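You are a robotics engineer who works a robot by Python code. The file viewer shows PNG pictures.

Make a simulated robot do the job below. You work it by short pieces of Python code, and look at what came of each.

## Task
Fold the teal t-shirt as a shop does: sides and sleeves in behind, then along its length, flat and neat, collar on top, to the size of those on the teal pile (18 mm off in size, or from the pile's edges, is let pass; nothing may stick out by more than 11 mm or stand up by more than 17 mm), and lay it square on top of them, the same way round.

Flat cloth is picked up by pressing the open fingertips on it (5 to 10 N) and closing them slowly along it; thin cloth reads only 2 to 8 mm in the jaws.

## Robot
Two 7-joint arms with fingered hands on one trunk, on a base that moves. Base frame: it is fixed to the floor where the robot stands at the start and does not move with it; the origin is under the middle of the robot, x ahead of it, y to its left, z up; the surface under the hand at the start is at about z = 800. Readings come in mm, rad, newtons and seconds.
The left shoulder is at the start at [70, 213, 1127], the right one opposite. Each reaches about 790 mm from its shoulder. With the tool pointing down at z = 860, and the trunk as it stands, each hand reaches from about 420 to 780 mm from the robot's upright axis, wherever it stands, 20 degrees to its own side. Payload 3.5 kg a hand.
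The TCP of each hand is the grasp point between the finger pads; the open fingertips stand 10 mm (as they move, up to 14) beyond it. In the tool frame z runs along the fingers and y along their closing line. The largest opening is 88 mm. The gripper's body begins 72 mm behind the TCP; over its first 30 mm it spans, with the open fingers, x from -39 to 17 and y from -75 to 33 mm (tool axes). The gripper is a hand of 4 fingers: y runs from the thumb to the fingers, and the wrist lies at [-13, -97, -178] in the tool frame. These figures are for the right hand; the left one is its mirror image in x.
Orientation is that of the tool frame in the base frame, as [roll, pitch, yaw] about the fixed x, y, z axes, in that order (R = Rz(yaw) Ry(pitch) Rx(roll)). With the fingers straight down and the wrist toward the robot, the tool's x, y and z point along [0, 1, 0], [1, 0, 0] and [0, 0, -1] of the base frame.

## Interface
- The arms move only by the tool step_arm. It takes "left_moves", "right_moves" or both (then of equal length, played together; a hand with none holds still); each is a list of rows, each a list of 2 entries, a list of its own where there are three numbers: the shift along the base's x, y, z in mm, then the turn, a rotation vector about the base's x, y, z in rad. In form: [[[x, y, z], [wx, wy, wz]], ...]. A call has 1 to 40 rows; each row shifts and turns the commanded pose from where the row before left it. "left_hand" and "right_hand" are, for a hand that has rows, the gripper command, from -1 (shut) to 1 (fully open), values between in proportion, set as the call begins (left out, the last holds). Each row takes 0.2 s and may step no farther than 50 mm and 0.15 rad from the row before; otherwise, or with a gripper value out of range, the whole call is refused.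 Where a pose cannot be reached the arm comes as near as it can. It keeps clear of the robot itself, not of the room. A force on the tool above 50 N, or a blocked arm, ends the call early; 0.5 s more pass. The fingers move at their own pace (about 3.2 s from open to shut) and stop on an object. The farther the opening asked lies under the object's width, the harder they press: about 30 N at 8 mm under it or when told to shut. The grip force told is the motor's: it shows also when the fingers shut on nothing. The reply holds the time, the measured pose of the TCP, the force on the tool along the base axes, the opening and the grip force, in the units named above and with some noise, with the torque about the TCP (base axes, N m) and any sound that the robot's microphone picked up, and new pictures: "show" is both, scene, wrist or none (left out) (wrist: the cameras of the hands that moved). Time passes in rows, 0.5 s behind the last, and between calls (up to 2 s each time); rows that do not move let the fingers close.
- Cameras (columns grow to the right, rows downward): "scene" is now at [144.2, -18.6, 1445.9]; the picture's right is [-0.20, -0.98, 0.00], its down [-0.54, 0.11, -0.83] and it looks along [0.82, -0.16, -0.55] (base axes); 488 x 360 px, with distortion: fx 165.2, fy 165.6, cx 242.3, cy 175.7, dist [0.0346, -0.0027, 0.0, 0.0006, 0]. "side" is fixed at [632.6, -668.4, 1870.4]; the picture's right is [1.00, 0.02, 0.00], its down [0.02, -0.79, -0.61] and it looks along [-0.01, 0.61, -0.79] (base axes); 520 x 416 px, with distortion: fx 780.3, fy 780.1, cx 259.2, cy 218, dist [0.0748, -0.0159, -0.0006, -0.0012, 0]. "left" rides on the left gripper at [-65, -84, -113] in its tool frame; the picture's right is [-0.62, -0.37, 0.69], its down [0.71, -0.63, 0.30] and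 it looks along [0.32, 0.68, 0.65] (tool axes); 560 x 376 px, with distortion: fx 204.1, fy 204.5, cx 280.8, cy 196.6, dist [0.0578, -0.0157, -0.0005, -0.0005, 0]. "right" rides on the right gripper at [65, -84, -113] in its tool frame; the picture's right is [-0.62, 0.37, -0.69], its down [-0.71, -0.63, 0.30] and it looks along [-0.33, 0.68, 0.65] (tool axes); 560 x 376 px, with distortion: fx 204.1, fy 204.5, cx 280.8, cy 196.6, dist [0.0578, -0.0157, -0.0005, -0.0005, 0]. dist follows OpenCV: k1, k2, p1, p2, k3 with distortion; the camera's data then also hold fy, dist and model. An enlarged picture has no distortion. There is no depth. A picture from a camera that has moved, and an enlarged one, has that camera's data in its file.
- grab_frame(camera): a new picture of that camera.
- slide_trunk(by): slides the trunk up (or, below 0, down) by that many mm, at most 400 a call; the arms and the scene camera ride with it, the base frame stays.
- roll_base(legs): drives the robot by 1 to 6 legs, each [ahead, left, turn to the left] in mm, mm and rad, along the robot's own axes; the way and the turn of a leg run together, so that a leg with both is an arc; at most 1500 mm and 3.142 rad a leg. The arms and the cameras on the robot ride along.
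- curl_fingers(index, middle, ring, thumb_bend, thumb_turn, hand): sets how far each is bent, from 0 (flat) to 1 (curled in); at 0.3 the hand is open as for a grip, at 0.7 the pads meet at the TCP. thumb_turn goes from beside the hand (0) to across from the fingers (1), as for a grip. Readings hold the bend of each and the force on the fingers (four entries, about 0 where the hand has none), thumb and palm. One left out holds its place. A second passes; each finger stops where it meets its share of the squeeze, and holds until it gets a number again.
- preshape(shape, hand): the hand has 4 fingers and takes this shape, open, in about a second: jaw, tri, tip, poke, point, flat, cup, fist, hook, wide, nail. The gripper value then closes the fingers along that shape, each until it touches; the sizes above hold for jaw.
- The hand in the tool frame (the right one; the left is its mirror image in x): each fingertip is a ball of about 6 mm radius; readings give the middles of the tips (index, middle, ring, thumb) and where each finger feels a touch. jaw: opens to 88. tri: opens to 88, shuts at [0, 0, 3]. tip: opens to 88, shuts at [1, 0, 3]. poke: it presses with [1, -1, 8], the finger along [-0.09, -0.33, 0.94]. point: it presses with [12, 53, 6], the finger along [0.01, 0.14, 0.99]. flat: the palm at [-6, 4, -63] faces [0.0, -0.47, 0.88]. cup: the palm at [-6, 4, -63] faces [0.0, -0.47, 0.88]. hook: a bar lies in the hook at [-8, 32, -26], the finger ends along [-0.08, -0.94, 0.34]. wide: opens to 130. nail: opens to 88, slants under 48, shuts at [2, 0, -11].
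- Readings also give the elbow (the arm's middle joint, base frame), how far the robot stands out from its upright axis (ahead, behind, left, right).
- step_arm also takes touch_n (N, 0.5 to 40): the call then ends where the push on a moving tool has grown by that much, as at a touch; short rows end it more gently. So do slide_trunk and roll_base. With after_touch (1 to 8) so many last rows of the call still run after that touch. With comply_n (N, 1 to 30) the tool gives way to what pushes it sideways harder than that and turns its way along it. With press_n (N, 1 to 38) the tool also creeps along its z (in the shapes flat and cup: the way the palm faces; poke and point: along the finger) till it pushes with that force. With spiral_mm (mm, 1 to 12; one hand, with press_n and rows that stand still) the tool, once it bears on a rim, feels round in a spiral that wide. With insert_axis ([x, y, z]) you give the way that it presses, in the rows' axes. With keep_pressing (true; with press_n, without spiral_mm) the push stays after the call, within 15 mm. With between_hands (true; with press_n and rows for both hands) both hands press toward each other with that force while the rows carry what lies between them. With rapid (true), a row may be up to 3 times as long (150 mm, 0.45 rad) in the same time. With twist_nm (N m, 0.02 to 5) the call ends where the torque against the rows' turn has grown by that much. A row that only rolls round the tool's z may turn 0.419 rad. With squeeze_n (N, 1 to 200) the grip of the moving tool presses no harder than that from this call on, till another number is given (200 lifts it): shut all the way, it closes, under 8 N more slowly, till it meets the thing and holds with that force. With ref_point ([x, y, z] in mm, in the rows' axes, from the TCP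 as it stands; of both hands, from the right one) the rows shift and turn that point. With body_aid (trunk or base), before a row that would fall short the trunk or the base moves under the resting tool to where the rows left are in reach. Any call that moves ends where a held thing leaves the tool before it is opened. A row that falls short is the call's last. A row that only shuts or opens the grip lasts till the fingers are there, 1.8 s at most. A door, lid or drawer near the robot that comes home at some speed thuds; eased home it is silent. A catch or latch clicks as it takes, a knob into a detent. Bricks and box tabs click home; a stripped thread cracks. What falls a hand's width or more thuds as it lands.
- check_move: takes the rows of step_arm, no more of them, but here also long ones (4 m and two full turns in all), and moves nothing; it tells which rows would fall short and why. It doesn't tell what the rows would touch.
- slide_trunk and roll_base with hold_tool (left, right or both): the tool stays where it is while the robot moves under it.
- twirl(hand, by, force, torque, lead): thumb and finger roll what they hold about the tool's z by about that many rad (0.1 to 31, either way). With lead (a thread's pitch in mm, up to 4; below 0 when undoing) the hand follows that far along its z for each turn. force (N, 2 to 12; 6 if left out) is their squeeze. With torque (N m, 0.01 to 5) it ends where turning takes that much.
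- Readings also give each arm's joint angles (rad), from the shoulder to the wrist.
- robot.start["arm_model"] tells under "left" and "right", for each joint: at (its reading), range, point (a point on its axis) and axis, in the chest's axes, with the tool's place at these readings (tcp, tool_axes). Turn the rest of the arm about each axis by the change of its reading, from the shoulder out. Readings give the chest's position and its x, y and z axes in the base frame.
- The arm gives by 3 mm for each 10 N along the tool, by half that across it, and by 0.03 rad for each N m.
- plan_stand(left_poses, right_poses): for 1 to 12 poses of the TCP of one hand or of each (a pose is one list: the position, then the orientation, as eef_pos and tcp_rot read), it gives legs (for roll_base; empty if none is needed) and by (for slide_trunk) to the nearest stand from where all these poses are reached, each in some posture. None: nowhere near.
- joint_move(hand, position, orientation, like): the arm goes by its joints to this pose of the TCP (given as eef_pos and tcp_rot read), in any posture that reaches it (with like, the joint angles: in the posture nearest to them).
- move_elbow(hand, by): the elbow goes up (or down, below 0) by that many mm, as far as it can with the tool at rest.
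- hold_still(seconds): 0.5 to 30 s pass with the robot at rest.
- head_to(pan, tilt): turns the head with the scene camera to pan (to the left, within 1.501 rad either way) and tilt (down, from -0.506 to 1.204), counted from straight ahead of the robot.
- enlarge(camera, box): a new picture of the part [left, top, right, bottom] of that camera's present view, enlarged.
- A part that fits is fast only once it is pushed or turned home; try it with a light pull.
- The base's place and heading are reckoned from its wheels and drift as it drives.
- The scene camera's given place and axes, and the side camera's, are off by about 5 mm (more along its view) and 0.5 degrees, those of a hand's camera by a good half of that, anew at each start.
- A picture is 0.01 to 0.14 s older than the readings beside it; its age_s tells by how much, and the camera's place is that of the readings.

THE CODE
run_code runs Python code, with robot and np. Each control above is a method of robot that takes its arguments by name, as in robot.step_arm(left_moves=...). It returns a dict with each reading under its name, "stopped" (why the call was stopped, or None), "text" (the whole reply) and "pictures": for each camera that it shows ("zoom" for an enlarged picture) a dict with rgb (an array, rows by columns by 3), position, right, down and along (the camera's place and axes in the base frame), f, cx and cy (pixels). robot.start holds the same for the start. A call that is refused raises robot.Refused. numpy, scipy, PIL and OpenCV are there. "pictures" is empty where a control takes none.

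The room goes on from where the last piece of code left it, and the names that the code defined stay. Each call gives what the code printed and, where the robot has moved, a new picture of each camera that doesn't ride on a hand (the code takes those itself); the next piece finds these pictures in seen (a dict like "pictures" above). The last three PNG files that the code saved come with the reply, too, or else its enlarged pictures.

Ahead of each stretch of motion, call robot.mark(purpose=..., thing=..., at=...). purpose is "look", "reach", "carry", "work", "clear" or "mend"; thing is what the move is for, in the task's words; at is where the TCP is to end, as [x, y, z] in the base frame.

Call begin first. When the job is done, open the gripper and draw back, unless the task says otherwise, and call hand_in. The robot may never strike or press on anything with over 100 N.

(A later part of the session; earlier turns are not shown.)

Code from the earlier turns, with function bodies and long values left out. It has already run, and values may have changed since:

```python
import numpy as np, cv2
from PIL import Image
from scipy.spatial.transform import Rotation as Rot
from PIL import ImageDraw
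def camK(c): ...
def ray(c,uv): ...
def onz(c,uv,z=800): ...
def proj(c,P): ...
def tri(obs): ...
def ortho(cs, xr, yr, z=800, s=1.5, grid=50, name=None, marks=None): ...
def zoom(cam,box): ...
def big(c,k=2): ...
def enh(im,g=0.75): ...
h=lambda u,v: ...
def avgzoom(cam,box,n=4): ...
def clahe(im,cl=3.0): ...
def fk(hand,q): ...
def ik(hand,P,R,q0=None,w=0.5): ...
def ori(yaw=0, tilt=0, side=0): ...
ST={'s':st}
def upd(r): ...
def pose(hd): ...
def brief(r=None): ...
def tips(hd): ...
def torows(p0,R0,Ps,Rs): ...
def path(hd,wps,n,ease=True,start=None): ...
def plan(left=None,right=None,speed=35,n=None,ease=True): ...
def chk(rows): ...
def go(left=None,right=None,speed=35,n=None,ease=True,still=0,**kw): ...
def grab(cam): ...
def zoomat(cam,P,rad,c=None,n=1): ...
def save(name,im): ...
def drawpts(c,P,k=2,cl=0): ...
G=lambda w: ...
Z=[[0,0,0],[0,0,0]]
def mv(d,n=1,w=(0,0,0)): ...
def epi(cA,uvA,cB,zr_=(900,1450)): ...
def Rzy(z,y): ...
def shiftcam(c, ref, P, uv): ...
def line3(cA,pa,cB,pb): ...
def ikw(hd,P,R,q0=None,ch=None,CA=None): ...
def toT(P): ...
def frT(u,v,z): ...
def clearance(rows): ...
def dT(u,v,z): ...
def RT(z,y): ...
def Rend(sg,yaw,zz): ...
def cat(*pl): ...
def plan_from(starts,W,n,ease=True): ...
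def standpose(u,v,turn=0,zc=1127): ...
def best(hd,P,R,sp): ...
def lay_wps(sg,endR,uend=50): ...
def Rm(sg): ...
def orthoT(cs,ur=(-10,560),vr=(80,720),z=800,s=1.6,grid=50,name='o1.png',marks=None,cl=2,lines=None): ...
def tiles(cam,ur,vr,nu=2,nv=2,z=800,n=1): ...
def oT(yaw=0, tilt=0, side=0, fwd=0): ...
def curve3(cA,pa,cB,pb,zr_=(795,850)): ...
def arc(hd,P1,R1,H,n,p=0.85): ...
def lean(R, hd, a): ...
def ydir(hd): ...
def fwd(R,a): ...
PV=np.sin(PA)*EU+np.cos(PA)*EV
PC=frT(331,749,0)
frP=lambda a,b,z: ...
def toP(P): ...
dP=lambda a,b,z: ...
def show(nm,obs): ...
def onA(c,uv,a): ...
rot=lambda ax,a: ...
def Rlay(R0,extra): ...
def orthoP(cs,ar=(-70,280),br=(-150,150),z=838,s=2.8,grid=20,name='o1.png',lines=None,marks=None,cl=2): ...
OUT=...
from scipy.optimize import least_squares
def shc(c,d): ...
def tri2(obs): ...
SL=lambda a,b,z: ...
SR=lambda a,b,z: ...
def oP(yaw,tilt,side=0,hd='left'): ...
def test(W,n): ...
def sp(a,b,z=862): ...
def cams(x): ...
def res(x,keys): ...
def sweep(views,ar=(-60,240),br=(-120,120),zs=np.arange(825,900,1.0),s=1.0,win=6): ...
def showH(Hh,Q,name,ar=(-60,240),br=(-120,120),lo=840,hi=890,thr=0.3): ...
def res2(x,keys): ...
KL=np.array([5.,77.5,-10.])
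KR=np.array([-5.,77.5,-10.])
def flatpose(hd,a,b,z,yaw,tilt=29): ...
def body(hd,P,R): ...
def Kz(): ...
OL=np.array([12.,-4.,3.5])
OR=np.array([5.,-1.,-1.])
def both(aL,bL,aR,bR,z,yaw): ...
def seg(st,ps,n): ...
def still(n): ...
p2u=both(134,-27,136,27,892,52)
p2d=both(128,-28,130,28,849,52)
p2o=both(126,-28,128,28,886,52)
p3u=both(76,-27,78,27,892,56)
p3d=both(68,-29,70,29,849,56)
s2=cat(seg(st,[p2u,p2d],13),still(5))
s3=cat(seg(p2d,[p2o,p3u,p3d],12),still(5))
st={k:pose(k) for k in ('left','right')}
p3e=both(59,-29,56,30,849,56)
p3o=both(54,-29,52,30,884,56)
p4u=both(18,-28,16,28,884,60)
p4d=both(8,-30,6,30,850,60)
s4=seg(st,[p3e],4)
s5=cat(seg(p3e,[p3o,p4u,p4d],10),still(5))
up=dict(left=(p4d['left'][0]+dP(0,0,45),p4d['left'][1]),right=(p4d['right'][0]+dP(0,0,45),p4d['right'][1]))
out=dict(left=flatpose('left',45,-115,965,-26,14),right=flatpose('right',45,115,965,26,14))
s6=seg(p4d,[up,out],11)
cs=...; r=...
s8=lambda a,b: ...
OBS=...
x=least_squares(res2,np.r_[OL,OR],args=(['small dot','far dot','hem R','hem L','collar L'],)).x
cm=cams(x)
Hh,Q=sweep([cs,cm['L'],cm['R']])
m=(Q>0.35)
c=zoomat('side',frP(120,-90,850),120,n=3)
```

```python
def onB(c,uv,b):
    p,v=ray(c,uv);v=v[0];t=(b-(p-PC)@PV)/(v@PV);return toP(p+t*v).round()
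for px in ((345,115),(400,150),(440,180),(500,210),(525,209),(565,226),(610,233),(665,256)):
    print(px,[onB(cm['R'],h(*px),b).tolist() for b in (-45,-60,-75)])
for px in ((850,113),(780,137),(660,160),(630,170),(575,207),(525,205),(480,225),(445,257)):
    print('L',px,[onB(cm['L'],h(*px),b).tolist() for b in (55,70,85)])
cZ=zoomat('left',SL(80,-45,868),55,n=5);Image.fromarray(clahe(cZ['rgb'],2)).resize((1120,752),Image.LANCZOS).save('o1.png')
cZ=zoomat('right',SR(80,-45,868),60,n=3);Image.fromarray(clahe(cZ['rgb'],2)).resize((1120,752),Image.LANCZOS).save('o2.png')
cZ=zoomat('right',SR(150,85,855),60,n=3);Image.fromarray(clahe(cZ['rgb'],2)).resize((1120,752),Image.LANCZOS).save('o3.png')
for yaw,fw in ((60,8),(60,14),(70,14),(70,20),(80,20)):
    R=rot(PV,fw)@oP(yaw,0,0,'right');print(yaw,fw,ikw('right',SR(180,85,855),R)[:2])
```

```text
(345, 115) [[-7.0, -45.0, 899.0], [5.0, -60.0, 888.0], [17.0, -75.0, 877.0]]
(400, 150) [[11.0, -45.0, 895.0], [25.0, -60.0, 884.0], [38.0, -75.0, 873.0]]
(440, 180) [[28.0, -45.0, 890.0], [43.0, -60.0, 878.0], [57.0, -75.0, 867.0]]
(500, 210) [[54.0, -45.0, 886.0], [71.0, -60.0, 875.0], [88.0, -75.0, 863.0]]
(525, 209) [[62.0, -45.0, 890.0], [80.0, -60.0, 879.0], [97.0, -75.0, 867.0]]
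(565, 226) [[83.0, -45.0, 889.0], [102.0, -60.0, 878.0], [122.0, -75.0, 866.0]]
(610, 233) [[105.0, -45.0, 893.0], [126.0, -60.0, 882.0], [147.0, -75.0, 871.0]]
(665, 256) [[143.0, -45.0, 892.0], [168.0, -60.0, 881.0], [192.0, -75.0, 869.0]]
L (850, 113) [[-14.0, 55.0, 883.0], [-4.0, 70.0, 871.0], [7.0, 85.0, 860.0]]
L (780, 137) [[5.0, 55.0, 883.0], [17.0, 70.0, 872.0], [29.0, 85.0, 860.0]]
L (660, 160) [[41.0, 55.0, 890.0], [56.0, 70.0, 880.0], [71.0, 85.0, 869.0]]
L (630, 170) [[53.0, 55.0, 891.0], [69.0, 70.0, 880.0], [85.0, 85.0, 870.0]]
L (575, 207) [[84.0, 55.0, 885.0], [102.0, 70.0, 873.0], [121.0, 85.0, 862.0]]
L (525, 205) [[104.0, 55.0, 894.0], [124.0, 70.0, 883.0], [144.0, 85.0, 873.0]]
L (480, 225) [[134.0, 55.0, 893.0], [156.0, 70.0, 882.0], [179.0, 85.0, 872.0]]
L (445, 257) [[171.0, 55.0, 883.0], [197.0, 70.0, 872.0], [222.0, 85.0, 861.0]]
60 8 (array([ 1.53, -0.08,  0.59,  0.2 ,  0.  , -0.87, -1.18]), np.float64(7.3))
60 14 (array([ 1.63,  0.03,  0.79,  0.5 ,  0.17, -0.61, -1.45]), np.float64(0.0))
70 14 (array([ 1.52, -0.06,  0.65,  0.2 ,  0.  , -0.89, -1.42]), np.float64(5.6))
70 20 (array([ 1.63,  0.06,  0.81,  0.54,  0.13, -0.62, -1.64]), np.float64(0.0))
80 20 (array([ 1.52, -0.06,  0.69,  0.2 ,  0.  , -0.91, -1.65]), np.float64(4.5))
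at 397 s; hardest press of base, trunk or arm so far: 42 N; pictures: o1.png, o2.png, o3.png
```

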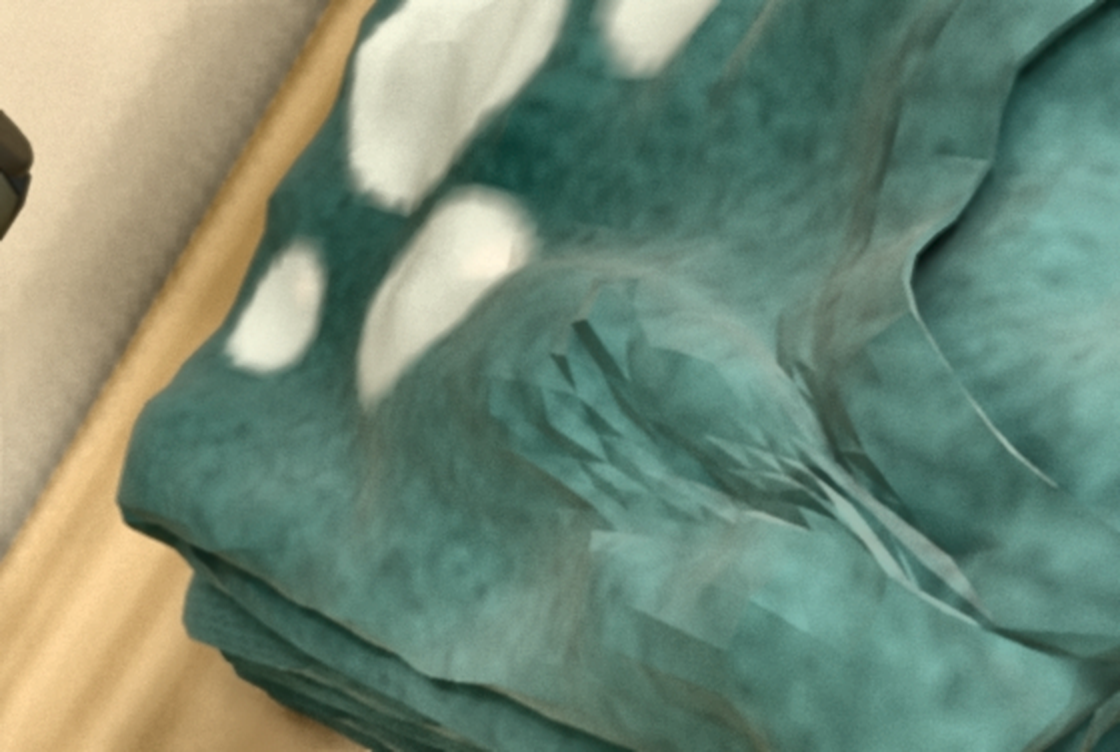

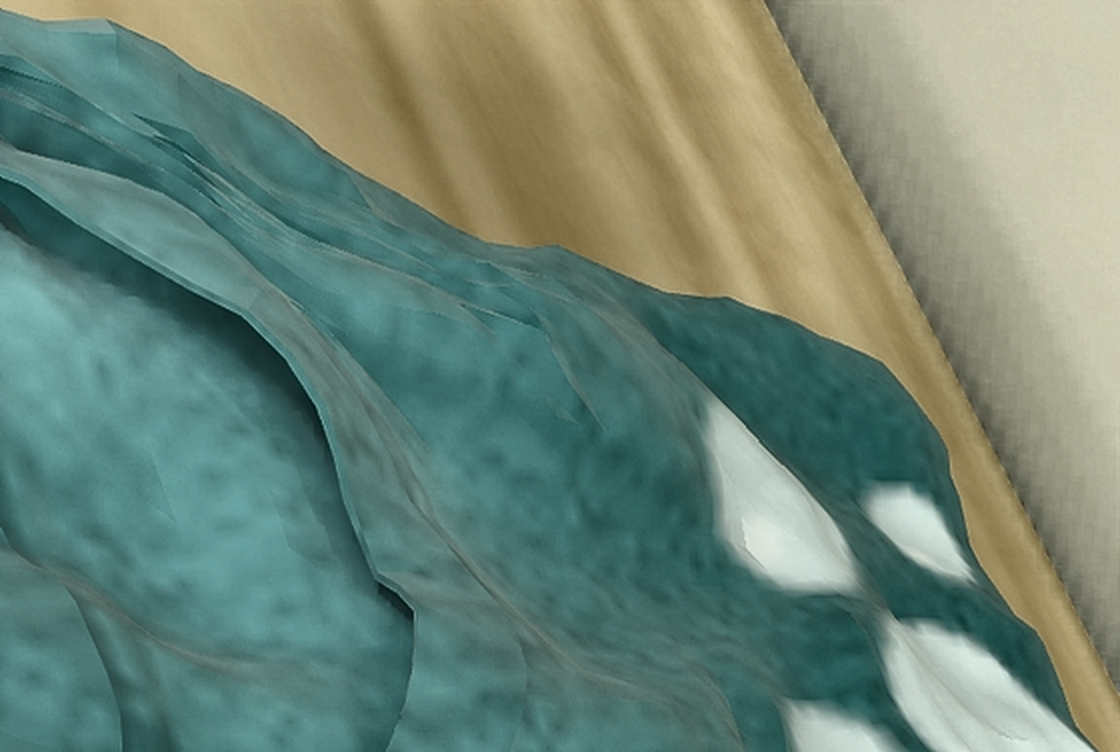

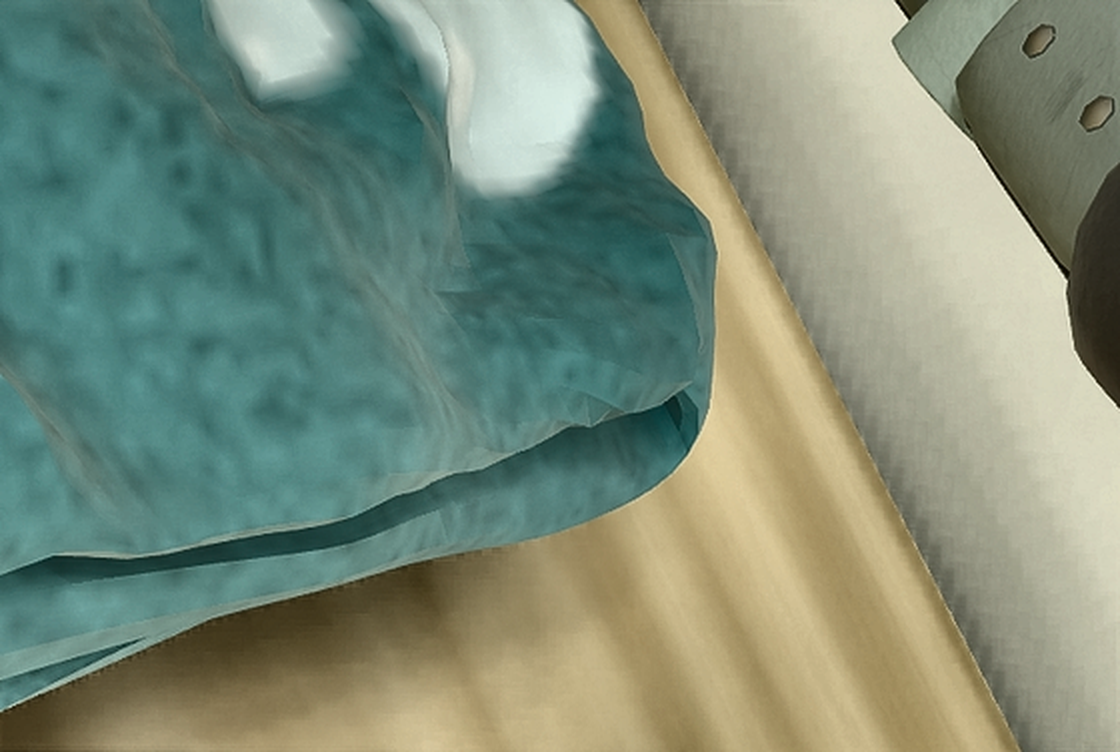

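```python
robot.mark(purpose='reach',thing='far right edge of the folded teal t-shirt',at=[float(v) for v in SR(170,94,852)])
r=upd(robot.preshape(shape='jaw',hand='right'))
Rq=rot(PV,16)@oP(62,-3,0,'right')
thumb=SR(160,114,847);Pq=thumb-Rq@np.array([0,-21,1.5])
print('tips',[(toP(Pq+Rq@np.array(t))-OR).round().tolist() for t in ([5,21,3.5],[-9,21,3.5],[-23,22,0],[0,-21,1.5])])
Lu=flatpose('left',108,-42,895,-20,32);Ld=flatpose('left',106,-43,848,-20,32)
print(body('left',*Ld))
rows=plan(left=[Lu,Ld],right=[(Pq+dP(-10,5,65),Rq),(Pq+dP(0,0,28),Rq)],n=14)
r=chk(rows);clearance(rows)
if 'every row' in r['text']:
    r=upd(robot.step_arm(**rows,right_hand=G(30)));print(r['stopped']);brief();print(Kz()[0])
    cC=zoomat('right',SR(165,90,855),60,n=3)
    I=Image.fromarray(clahe(cC['rgb'],2)).resize((1120,752),Image.LANCZOS);D=ImageDraw.Draw(I)
    for t,col in (([0,-21,1.5],'yellow'),([5,21,3.5],'blue'),([-9,21,3.5],'blue')):
        u,v=proj(cC,Pq+Rq@np.array(t))[0]*2+.5;D.ellipse([u-6,v-6,u+6,v+6],outline=col,width=2)
    I.save('o2.png')
    cs=tiles('scene',(280,620),(620,880),2,2,845,2);orthoP(cs,z=858,name='o1.png',lines=OUT)
    orthoP(cC,(100,240),(40,150),z=845,s=6,name='o3.png',grid=10,marks=[toP(Pq+Rq@np.array(t))[:2] for t in ([0,-21,1.5],[5,21,3.5],[-9,21,3.5])])
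```

```text
tips [[176.0, 75.0, 847.0], [188.0, 81.0, 851.0], [199.0, 87.0, 857.0], [160.0, 114.0, 847.0]]
{'cam': [-98.0, -43.0, 850.0], 'palm': [21.0, -75.0, 854.0], 'thumb': [51.0, -17.0, 855.0], 'wrist': [-114.0, -132.0, 898.0]}
every row is in reach
left fingertips at the last pose, as now bent (base frame): [[876.0, -257.0, 862.0], [887.0, -239.0, 863.0], [881.0, -221.0, 863.0], [836.0, -277.0, 860.0]]
right fingertips at the last pose, as now bent (base frame): [[978.0, -316.0, 877.0], [991.0, -320.0, 880.0], [1003.0, -322.0, 887.0], [957.0, -413.0, 870.0]]
left min elbow/wrist v 551 (wall touch at -157) min z 901 end q [ 1.95 -0.13 -0.11  1.76 -0.54  0.97 -0.42] err 0.0
right min elbow/wrist v 917 (wall touch at -157) min z 1044 end q [ 1.7   0.11  1.    0.66  0.44 -0.51 -1.7 ] err 0.0
None
left [ 819.6 -241.4  804.2] z [ 0.53 -0.05 -0.85] y [ 0.84 -0.09  0.53] F [1.9, -0.2, 6.8] w 0.0 gf 0.1 ff [0.0, 0.0, 0.0, 0.1, 0.0, 0.1] q [1.958, -0.134, -0.112, 1.78, -0.562, 0.988, -0.431]
right [ 969.8 -365.5  876.6] z [ 0.25  0.02 -0.97] y [0.24 0.97 0.08] F [0.2, -0.1, 0.4] w 31.2 gf 0.0 ff [0.0, 0.1, 0.1, 0.1, 0.0, 0.0] q [1.707, 0.131, 1.025, 0.696, 0.45, -0.489, -1.712]
t 401.8 base [267.8, -483.6, 0.242] chest [269.0, -483.2, 1096.2]
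[105.8, -43.4, 850.6]
at 402 s; hardest press of base, trunk or arm so far: 42 N; pictures: scene, side, o2.png, o1.png, o3.png
```

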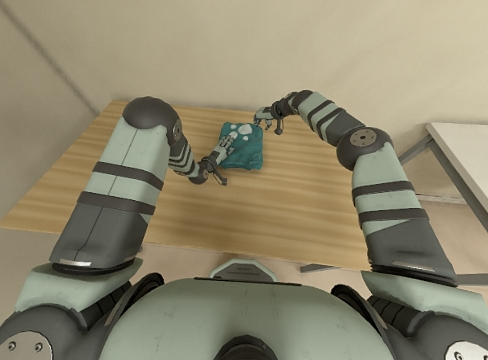

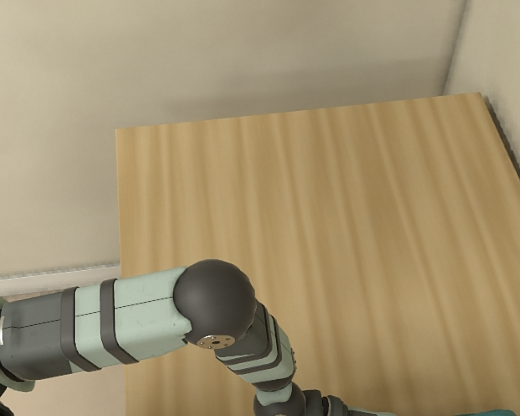

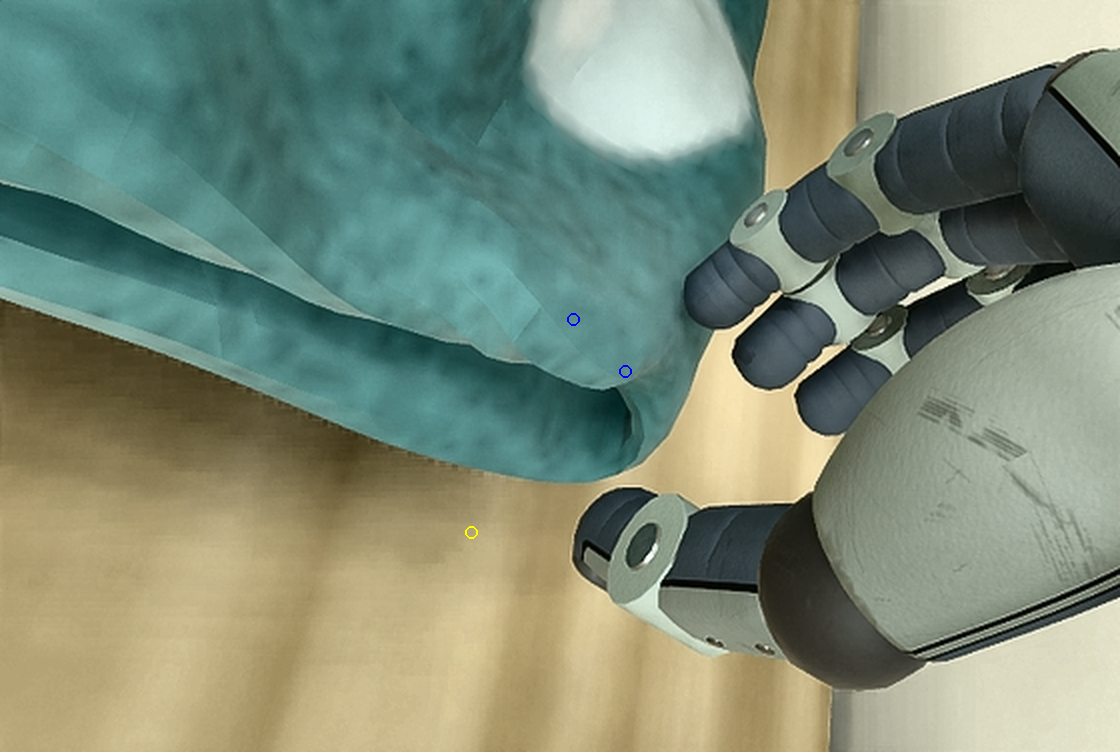

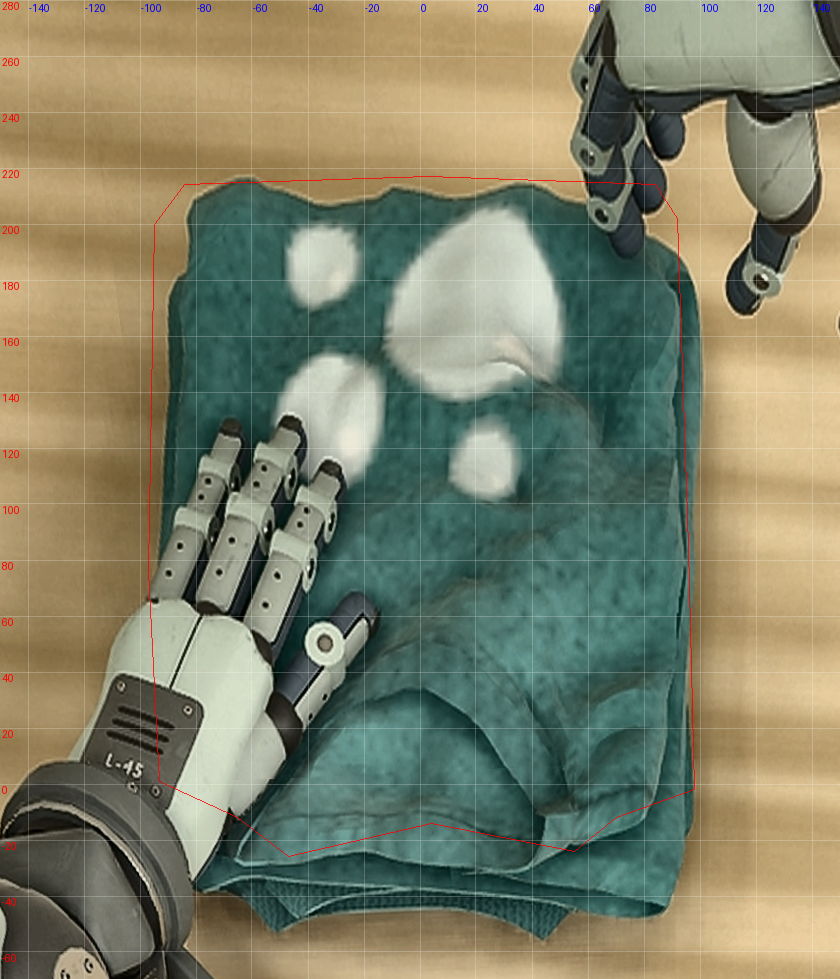

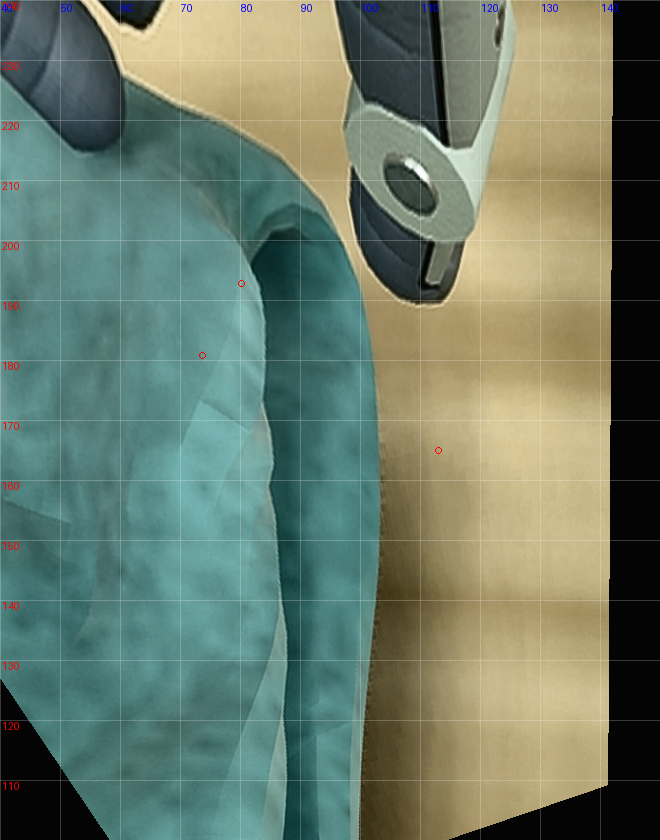

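```python
import inspect
print(Pq,Rq)
cs=tiles('scene',(280,620),(620,880),2,2,845,3); orthoP(cs,z=858,name='o1.png',lines=OUT)
```

```text
[ 969.43055121 -366.30841383  849.10735333] [[-0.93754308  0.23627551  0.25531716]
 [ 0.24856062  0.96847604  0.01648587]
 [-0.24337334  0.07891801 -0.9667168 ]]
at 402 s; hardest press of base, trunk or arm so far: 42 N; pictures: o1.png
```

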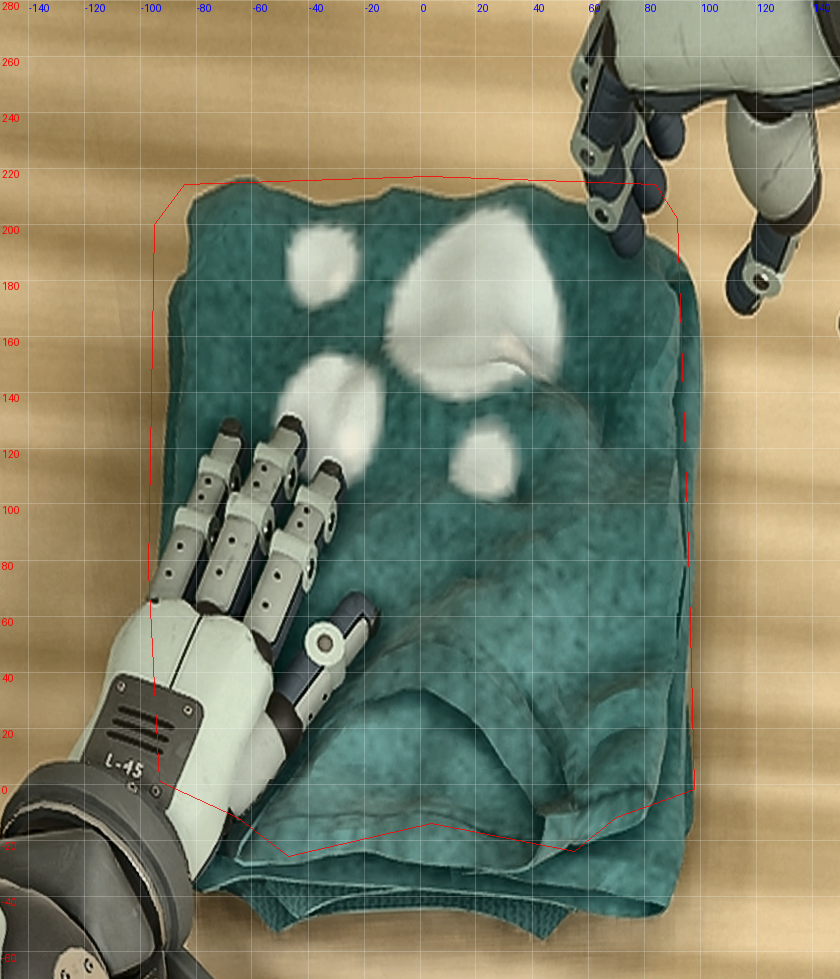

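```python
brief()
print(toP(tips('right'))-OR)
robot.mark(purpose='reach',thing='teal t-shirt, far right edge',at=Pq.round().tolist())
rows=plan(right=[(Pq+[0,0,4],Rq)],n=4)
r=upd(robot.step_arm(**rows,touch_n=6))
brief()
print(toP(tips('right'))-OR)
cs=tiles('scene',(280,620),(620,880),2,2,845,2); orthoP(cs,z=850,name='o1.png',lines=OUT)
c=grab('right');Image.fromarray(clahe(c['rgb'],2)).resize((1120,752),Image.BICUBIC).save('o2.png')
```

```text
left [ 819.6 -241.4  804.2] z [ 0.53 -0.05 -0.85] y [ 0.84 -0.09  0.53] F [1.9, -0.2, 6.8] w 0.0 gf 0.1 ff [0.0, 0.0, 0.0, 0.1, 0.0, 0.1] q [1.958, -0.134, -0.112, 1.78, -0.562, 0.988, -0.431]
right [ 969.8 -365.5  876.6] z [ 0.25  0.02 -0.97] y [0.24 0.97 0.08] F [0.2, -0.1, 0.4] w 31.2 gf 0.0 ff [0.0, 0.1, 0.1, 0.1, 0.0, 0.0] q [1.707, 0.131, 1.025, 0.696, 0.45, -0.489, -1.712]
t 401.8 base [267.8, -483.6, 0.242] chest [269.0, -483.2, 1096.2]
[[176.75999232  72.92375961 875.5       ]
 [188.19989407  79.92151982 877.9       ]
 [199.51890592  86.57959542 885.2       ]
 [160.39131261 114.28214841 873.6       ]]
left [ 819.3 -241.4  804.4] z [ 0.53 -0.05 -0.85] y [ 0.84 -0.09  0.53] F [1.9, -0.8, 6.1] w 80.6 gf 0.0 ff [0.0, 0.0, 0.0, 0.1, 0.0, 0.0] q [1.958, -0.133, -0.112, 1.778, -0.56, 0.984, -0.429]
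right [ 969.5 -365.6  855.2] z [ 0.26  0.02 -0.96] y [0.24 0.97 0.08] F [-0.2, 0.2, 4.1] w 30.4 gf 0.1 ff [0.0, 0.0, 0.0, 0.0, 0.0, 0.0] q [1.667, 0.131, 1.012, 0.695, 0.41, -0.459, -1.717]
t 403.5 base [267.8, -483.5, 0.242] chest [268.1, -483.1, 1096.1]
[[176.20243061  72.6806034  852.4       ]
 [187.88457096  79.94542252 856.6       ]
 [199.10659561  86.57913662 864.1       ]
 [160.0759895  114.30605111 852.2       ]]
at 403 s; hardest press of base, trunk or arm so far: 42 N; pictures: scene, side, o1.png, o2.png
```

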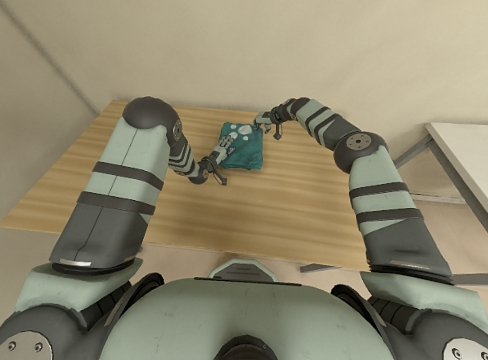

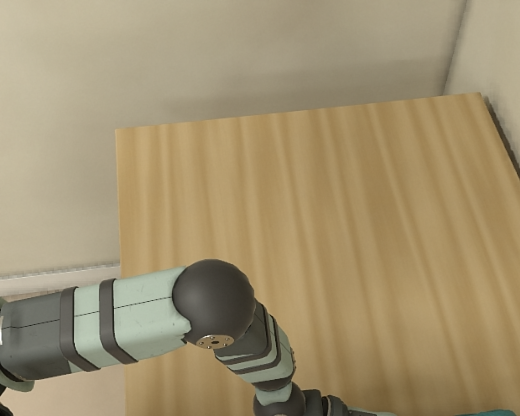

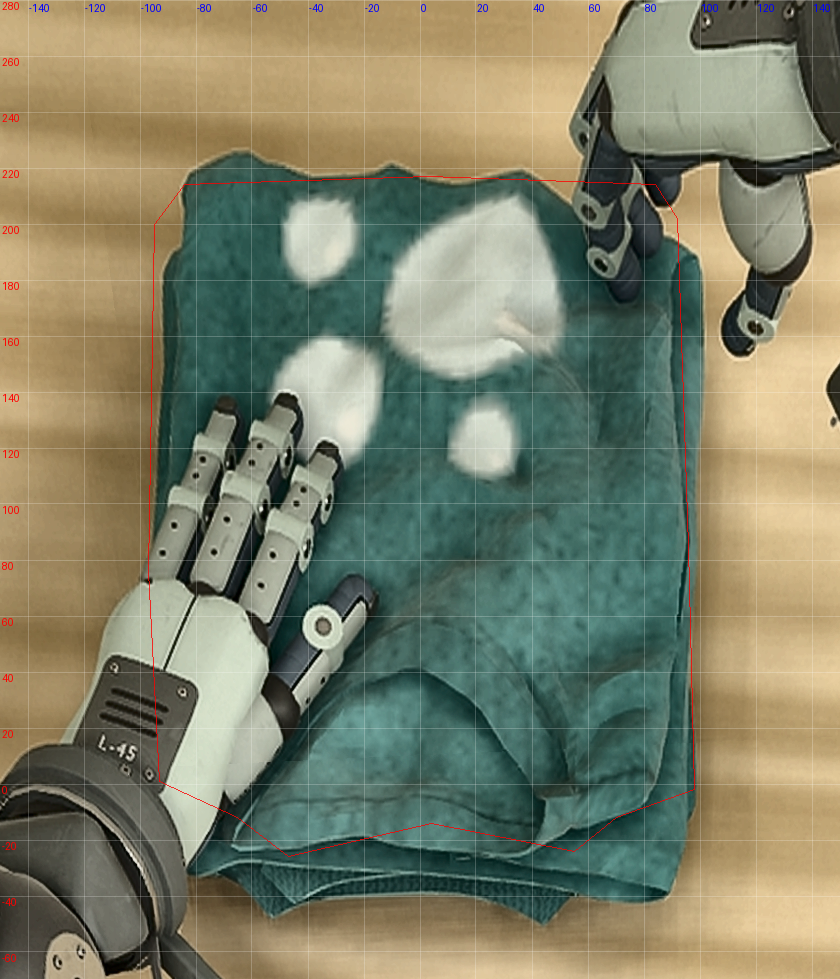

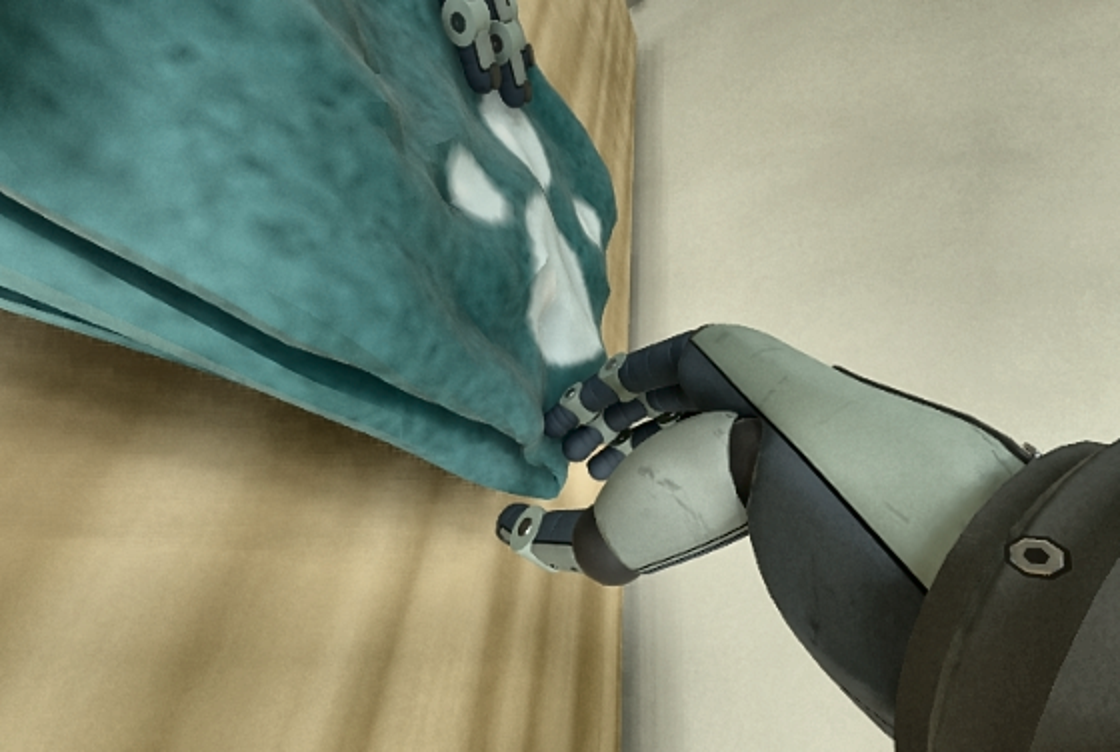

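```python
p,R=pose('right')
yv=R[:,1].copy();yv[2]=0;yv/=np.linalg.norm(yv)
robot.mark(purpose='reach',thing='teal t-shirt, far right edge',at=(p+yv*5).round().tolist())
rows={'right_moves':mv(yv*5,6)+[Z]*2}
r=upd(robot.step_arm(**rows,right_hand=-1,press_n=5))
brief()
print(toP(tips('right'))-OR)
cs=tiles('scene',(280,620),(620,880),2,2,845,2); orthoP(cs,z=850,name='o1.png',lines=OUT)
c=grab('right');Image.fromarray(clahe(c['rgb'],2)).resize((1120,752),Image.BICUBIC).save('o2.png')
```

```text
left [ 819.3 -241.4  804.3] z [ 0.53 -0.05 -0.85] y [ 0.84 -0.09  0.53] F [1.7, -0.6, 5.8] w 80.6 gf 0.1 ff [0.1, 0.1, 0.0, 0.1, 0.0, 0.1] q [1.958, -0.133, -0.112, 1.778, -0.56, 0.984, -0.429]
right [ 971.5 -361.4  851.2] z [ 0.26  0.02 -0.97] y [0.24 0.97 0.08] F [-1.4, 0.2, 3.5] w 0.0 gf 30.3 ff [0.1, 0.1, 0.0, 0.1, 0.0, 0.1] q [1.648, 0.094, 0.998, 0.628, 0.405, -0.489, -1.714]
t 406.6 base [267.7, -483.6, 0.242] chest [268.2, -482.9, 1096.1]
[[169.07873366  88.31623392 853.2       ]
 [174.10555123 104.42620304 854.7       ]
 [192.75833747 102.82196946 857.        ]
 [182.55853333  71.18395442 863.5       ]]
at 407 s; hardest press of base, trunk or arm so far: 42 N; pictures: scene, side, o1.png, o2.png
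```

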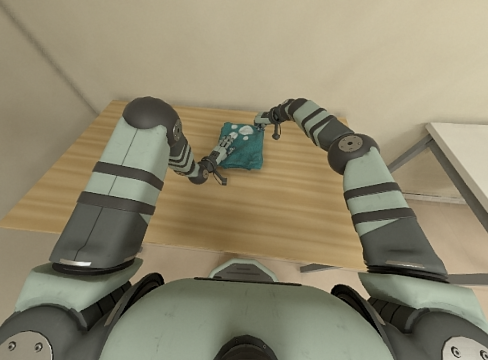

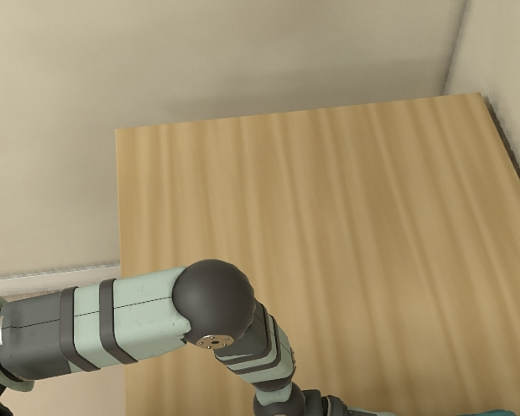

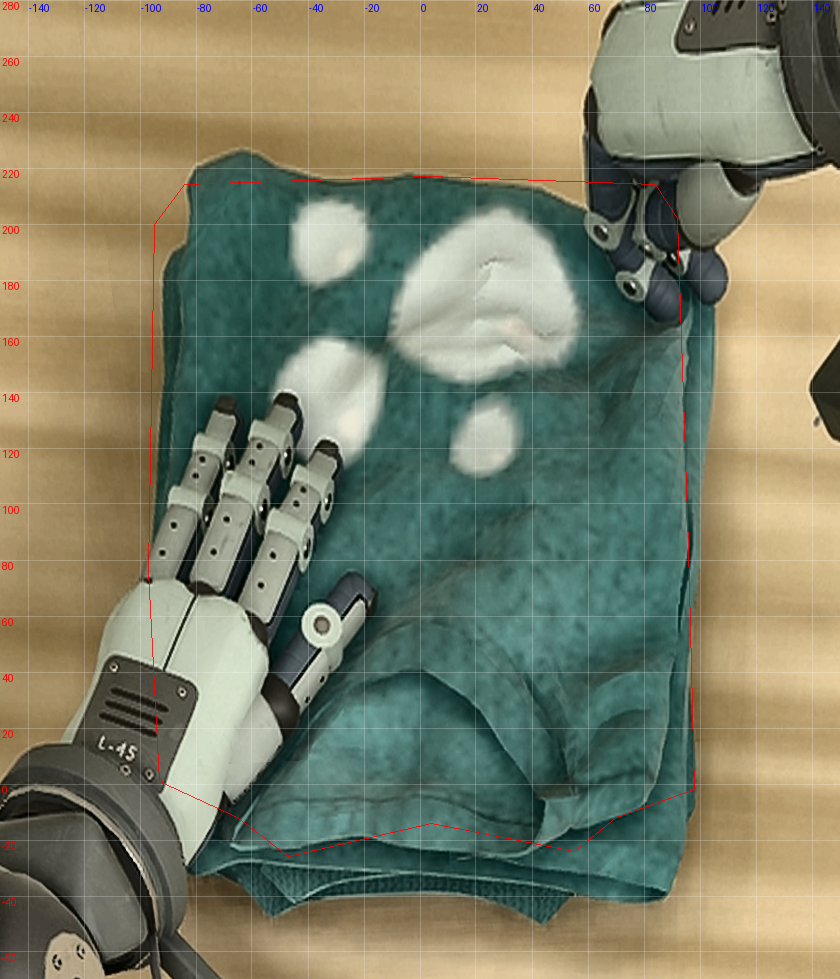

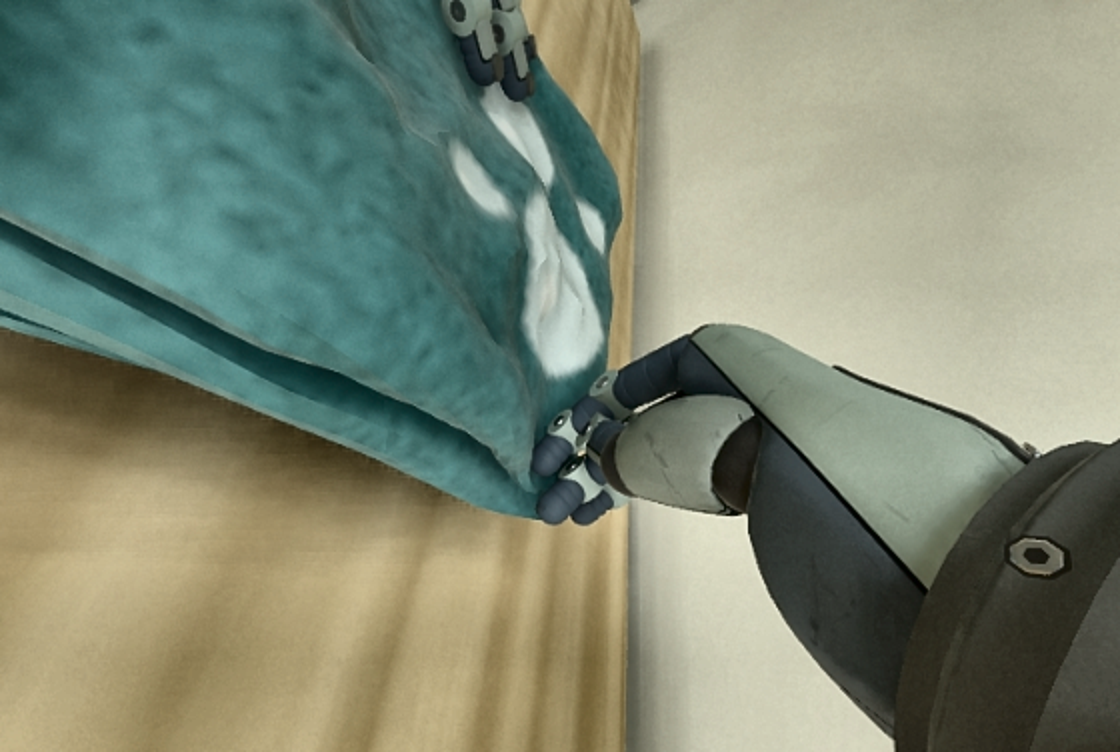

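```python
p,R=pose('right')
d=dP(14,-9,0)
rows={'right_moves':mv(d,6)+[Z]}
chk(rows)
robot.mark(purpose='work',thing='teal t-shirt, square the far right corner',at=(p+d).round().tolist())
r=upd(robot.step_arm(**rows,press_n=4))
brief()
print(toP(tips('right'))-OR)
cs=tiles('scene',(280,620),(620,880),2,2,845,2); orthoP(cs,z=850,name='o1.png',lines=OUT)
c=grab('right');Image.fromarray(clahe(c['rgb'],2)).resize((1120,752),Image.BICUBIC).save('o2.png')
```

```text
every row is in reach
right fingertips at the last pose, as now bent (base frame): [[979.0, -348.0, 851.0], [987.0, -363.0, 853.0], [1005.0, -356.0, 854.0], [988.0, -328.0, 861.0]]
left [ 819.3 -241.4  804.3] z [ 0.53 -0.05 -0.85] y [ 0.84 -0.09  0.53] F [1.5, -1.0, 6.2] w 80.6 gf 0.1 ff [0.0, 0.1, 0.1, 0.1, 0.0, 0.0] q [1.958, -0.133, -0.11, 1.778, -0.559, 0.984, -0.428]
right [ 984.5 -349.3  851.3] z [ 0.26  0.01 -0.97] y [0.24 0.97 0.08] F [-1.3, -0.9, 2.7] w 0.0 gf 29.9 ff [0.0, 0.0, 0.0, 0.1, 0.0, 0.0] q [1.545, -0.094, 0.796, 0.227, 0.269, -0.731, -1.564]
t 408.4 base [267.8, -483.6, 0.242] chest [268.1, -482.9, 1096.1]
[[184.6348115   79.74777769 853.3       ]
 [189.56464187  95.83338531 854.8       ]
 [208.29005381  94.35050043 857.1       ]
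 [197.60393726  63.82760881 863.3       ]]
at 409 s; hardest press of base, trunk or arm so far: 42 N; pictures: scene, side, o1.png, o2.png
```

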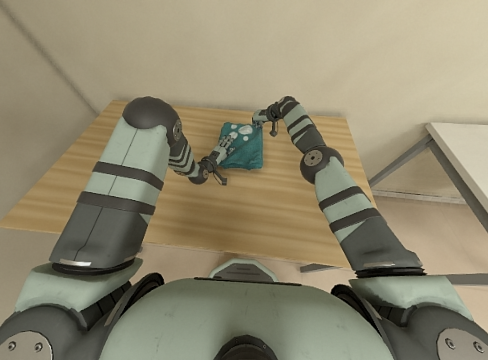

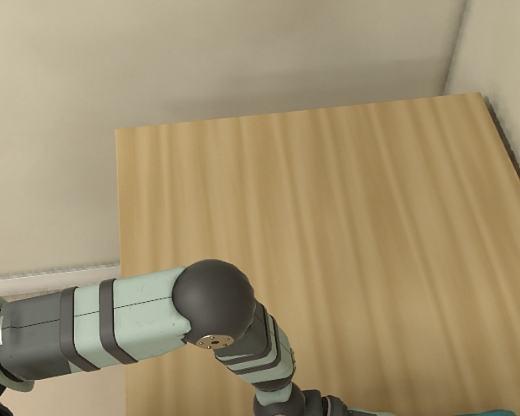

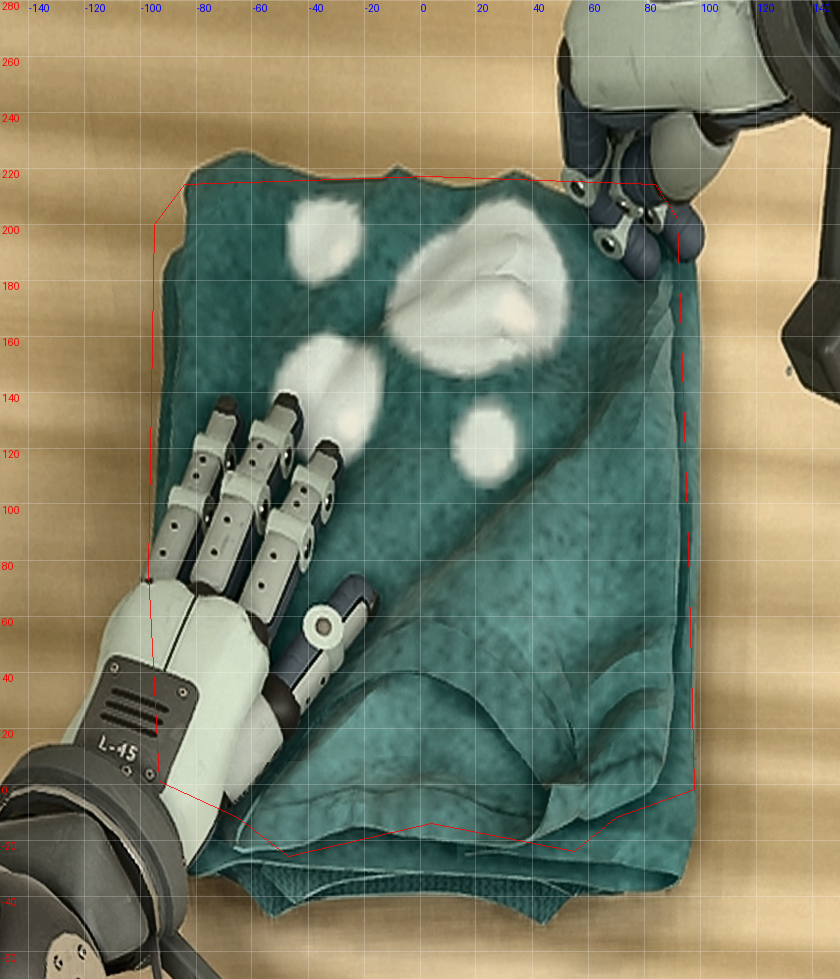

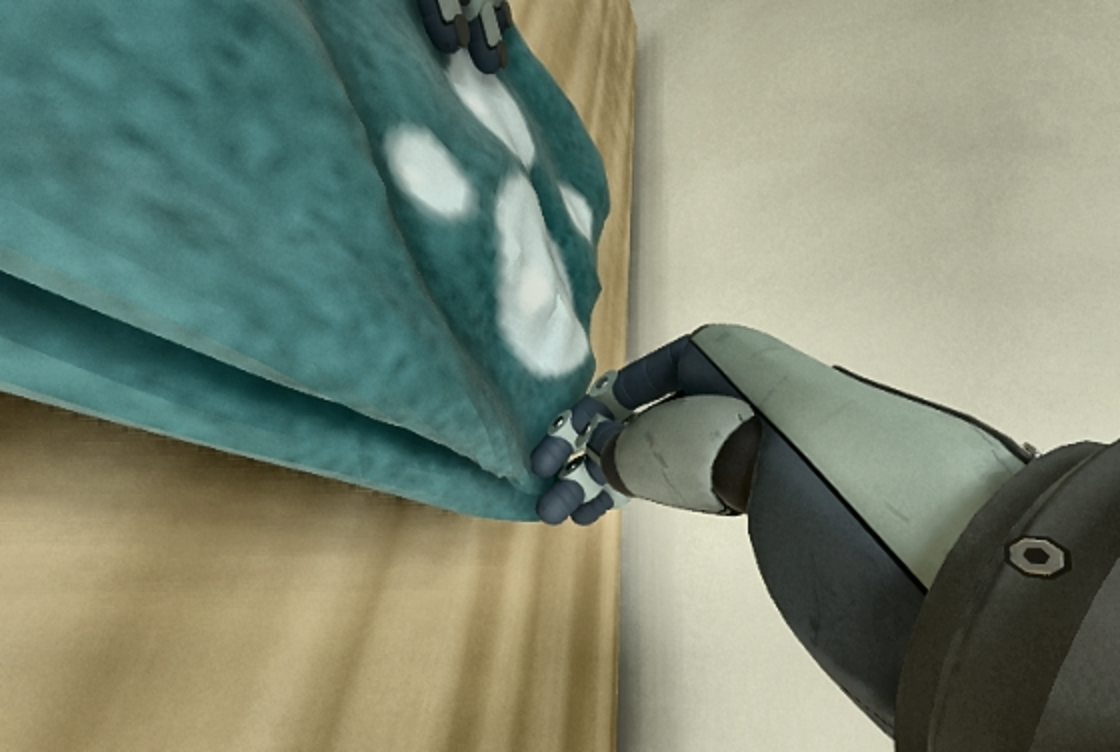

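```python
p,R=pose('right')
Ph,Rh=flatpose('right',165,72,905,12,29)
print(toP(Ph))
rows=plan(right=[(p+dP(-1,0,22),R),(p+dP(-25,5,48),R),(Ph+[0,0,35],Rh)],n=12)
c_=chk(rows)
# lowest tip along the path
P_,R_=pose('right');T=np.array(ST['s']['right_fingertips'])
for d_,w_ in rows['right_moves']:
    P_=P_+d_;R_=Rot.from_rotvec(w_).as_matrix()@R_
    t=toP(P_+T@R_.T)-OR;print(t[np.argmin(t[:,2])].round(0),end=' ')
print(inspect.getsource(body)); print(KR,KL)
```

```text
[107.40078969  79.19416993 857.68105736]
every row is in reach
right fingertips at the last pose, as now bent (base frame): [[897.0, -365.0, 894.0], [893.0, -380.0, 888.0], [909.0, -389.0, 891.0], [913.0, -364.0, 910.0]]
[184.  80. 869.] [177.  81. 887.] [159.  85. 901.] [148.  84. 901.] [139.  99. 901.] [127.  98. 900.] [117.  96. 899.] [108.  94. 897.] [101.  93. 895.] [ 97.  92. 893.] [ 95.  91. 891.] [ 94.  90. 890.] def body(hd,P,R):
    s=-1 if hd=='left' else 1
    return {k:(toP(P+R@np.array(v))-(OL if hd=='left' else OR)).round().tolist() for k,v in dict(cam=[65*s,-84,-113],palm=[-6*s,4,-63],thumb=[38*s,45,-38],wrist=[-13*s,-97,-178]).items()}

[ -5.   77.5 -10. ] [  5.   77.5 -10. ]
at 409 s; hardest press of base, trunk or arm so far: 42 N; pictures: scene, side
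```

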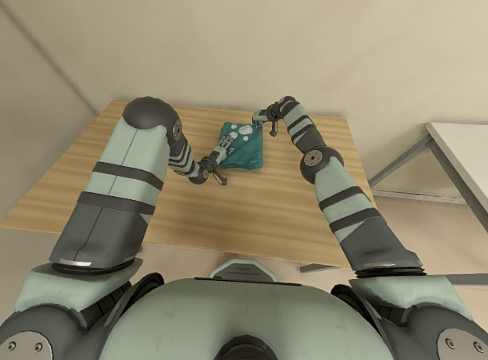

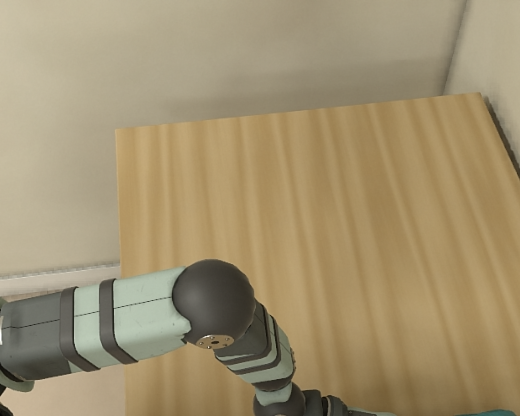

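```python
p,R=pose('right');pl,Rl=pose('left')
VL=flatpose('left',45,-115,965,-26,14);VR=flatpose('right',45,115,965,26,14)
rows=plan(left=[(pl+[0,0,30],Rl),(VL[0],VL[1])],right=[(p+dP(-1,0,22),R),(p+dP(-30,8,52),R),VR],n=13)
c_=chk(rows)
P_,R_=pose('right');T=np.array(ST['s']['right_fingertips'])
for d_,w_ in rows['right_moves']:
    P_=P_+d_;R_=Rot.from_rotvec(w_).as_matrix()@R_
    t=toP(P_+T@R_.T)-OR;print(t[np.argmin(t[:,2])].round(0),end=' ')
P_,R_=pose('left');T=np.array(ST['s']['left_fingertips']);print()
for d_,w_ in rows['left_moves']:
    P_=P_+d_;R_=Rot.from_rotvec(w_).as_matrix()@R_
    t=toP(P_+T@R_.T)-OL;print(t[np.argmin(t[:,2])].round(0),end=' ')
```

```text
every row is in reach
left fingertips at the last pose, as now bent (base frame): [[802.0, -203.0, 977.0], [814.0, -187.0, 975.0], [811.0, -167.0, 977.0], [760.0, -220.0, 986.0]]
right fingertips at the last pose, as now bent (base frame): [[791.0, -456.0, 937.0], [789.0, -472.0, 934.0], [808.0, -476.0, 933.0], [809.0, -448.0, 948.0]]
[184.  80. 866.] [182.  80. 880.] [170.  83. 896.] [152.  88. 906.] [134.  93. 913.] [114.  99. 920.] [ 94. 122. 925.] [ 71. 128. 929.] [ 47. 134. 932.] [ 25. 140. 934.] [  4. 146. 935.] [-15. 151. 935.] [-29. 154. 935.] 
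[ 53. -21. 868.] [ 53. -21. 880.] [ 53. -20. 892.] [ 53. -21. 904.] [112. -45. 917.] [108. -50. 928.] [103. -56. 938.] [ 96. -65. 948.] [ 88. -75. 956.] [ 79. -85. 963.] [ 70. -96. 968.] [  61. -106.  972.] [  55. -113.  974.] def sweep(views,ar=(-60,240),br=(-120,120),zs=np.arange(825,900,1.0),s=1.0,win=6):
    cost=[]
    for z in zs:
        ims=[]
        for v in views:
            g=cv2.cvtColor(orthoP(v,ar,br,z,s,name=None),cv2.COLOR_RGB2GRAY).astype(np.float32)
            g=np.log(g+10);g=cv2.GaussianBlur(g,(0,0),1.0)-cv2.GaussianBlur(g,(0,0),4.0);ims.append(g)
at 409 s; hardest press of base, trunk or arm so far: 42 N; pictures: scene, side
```

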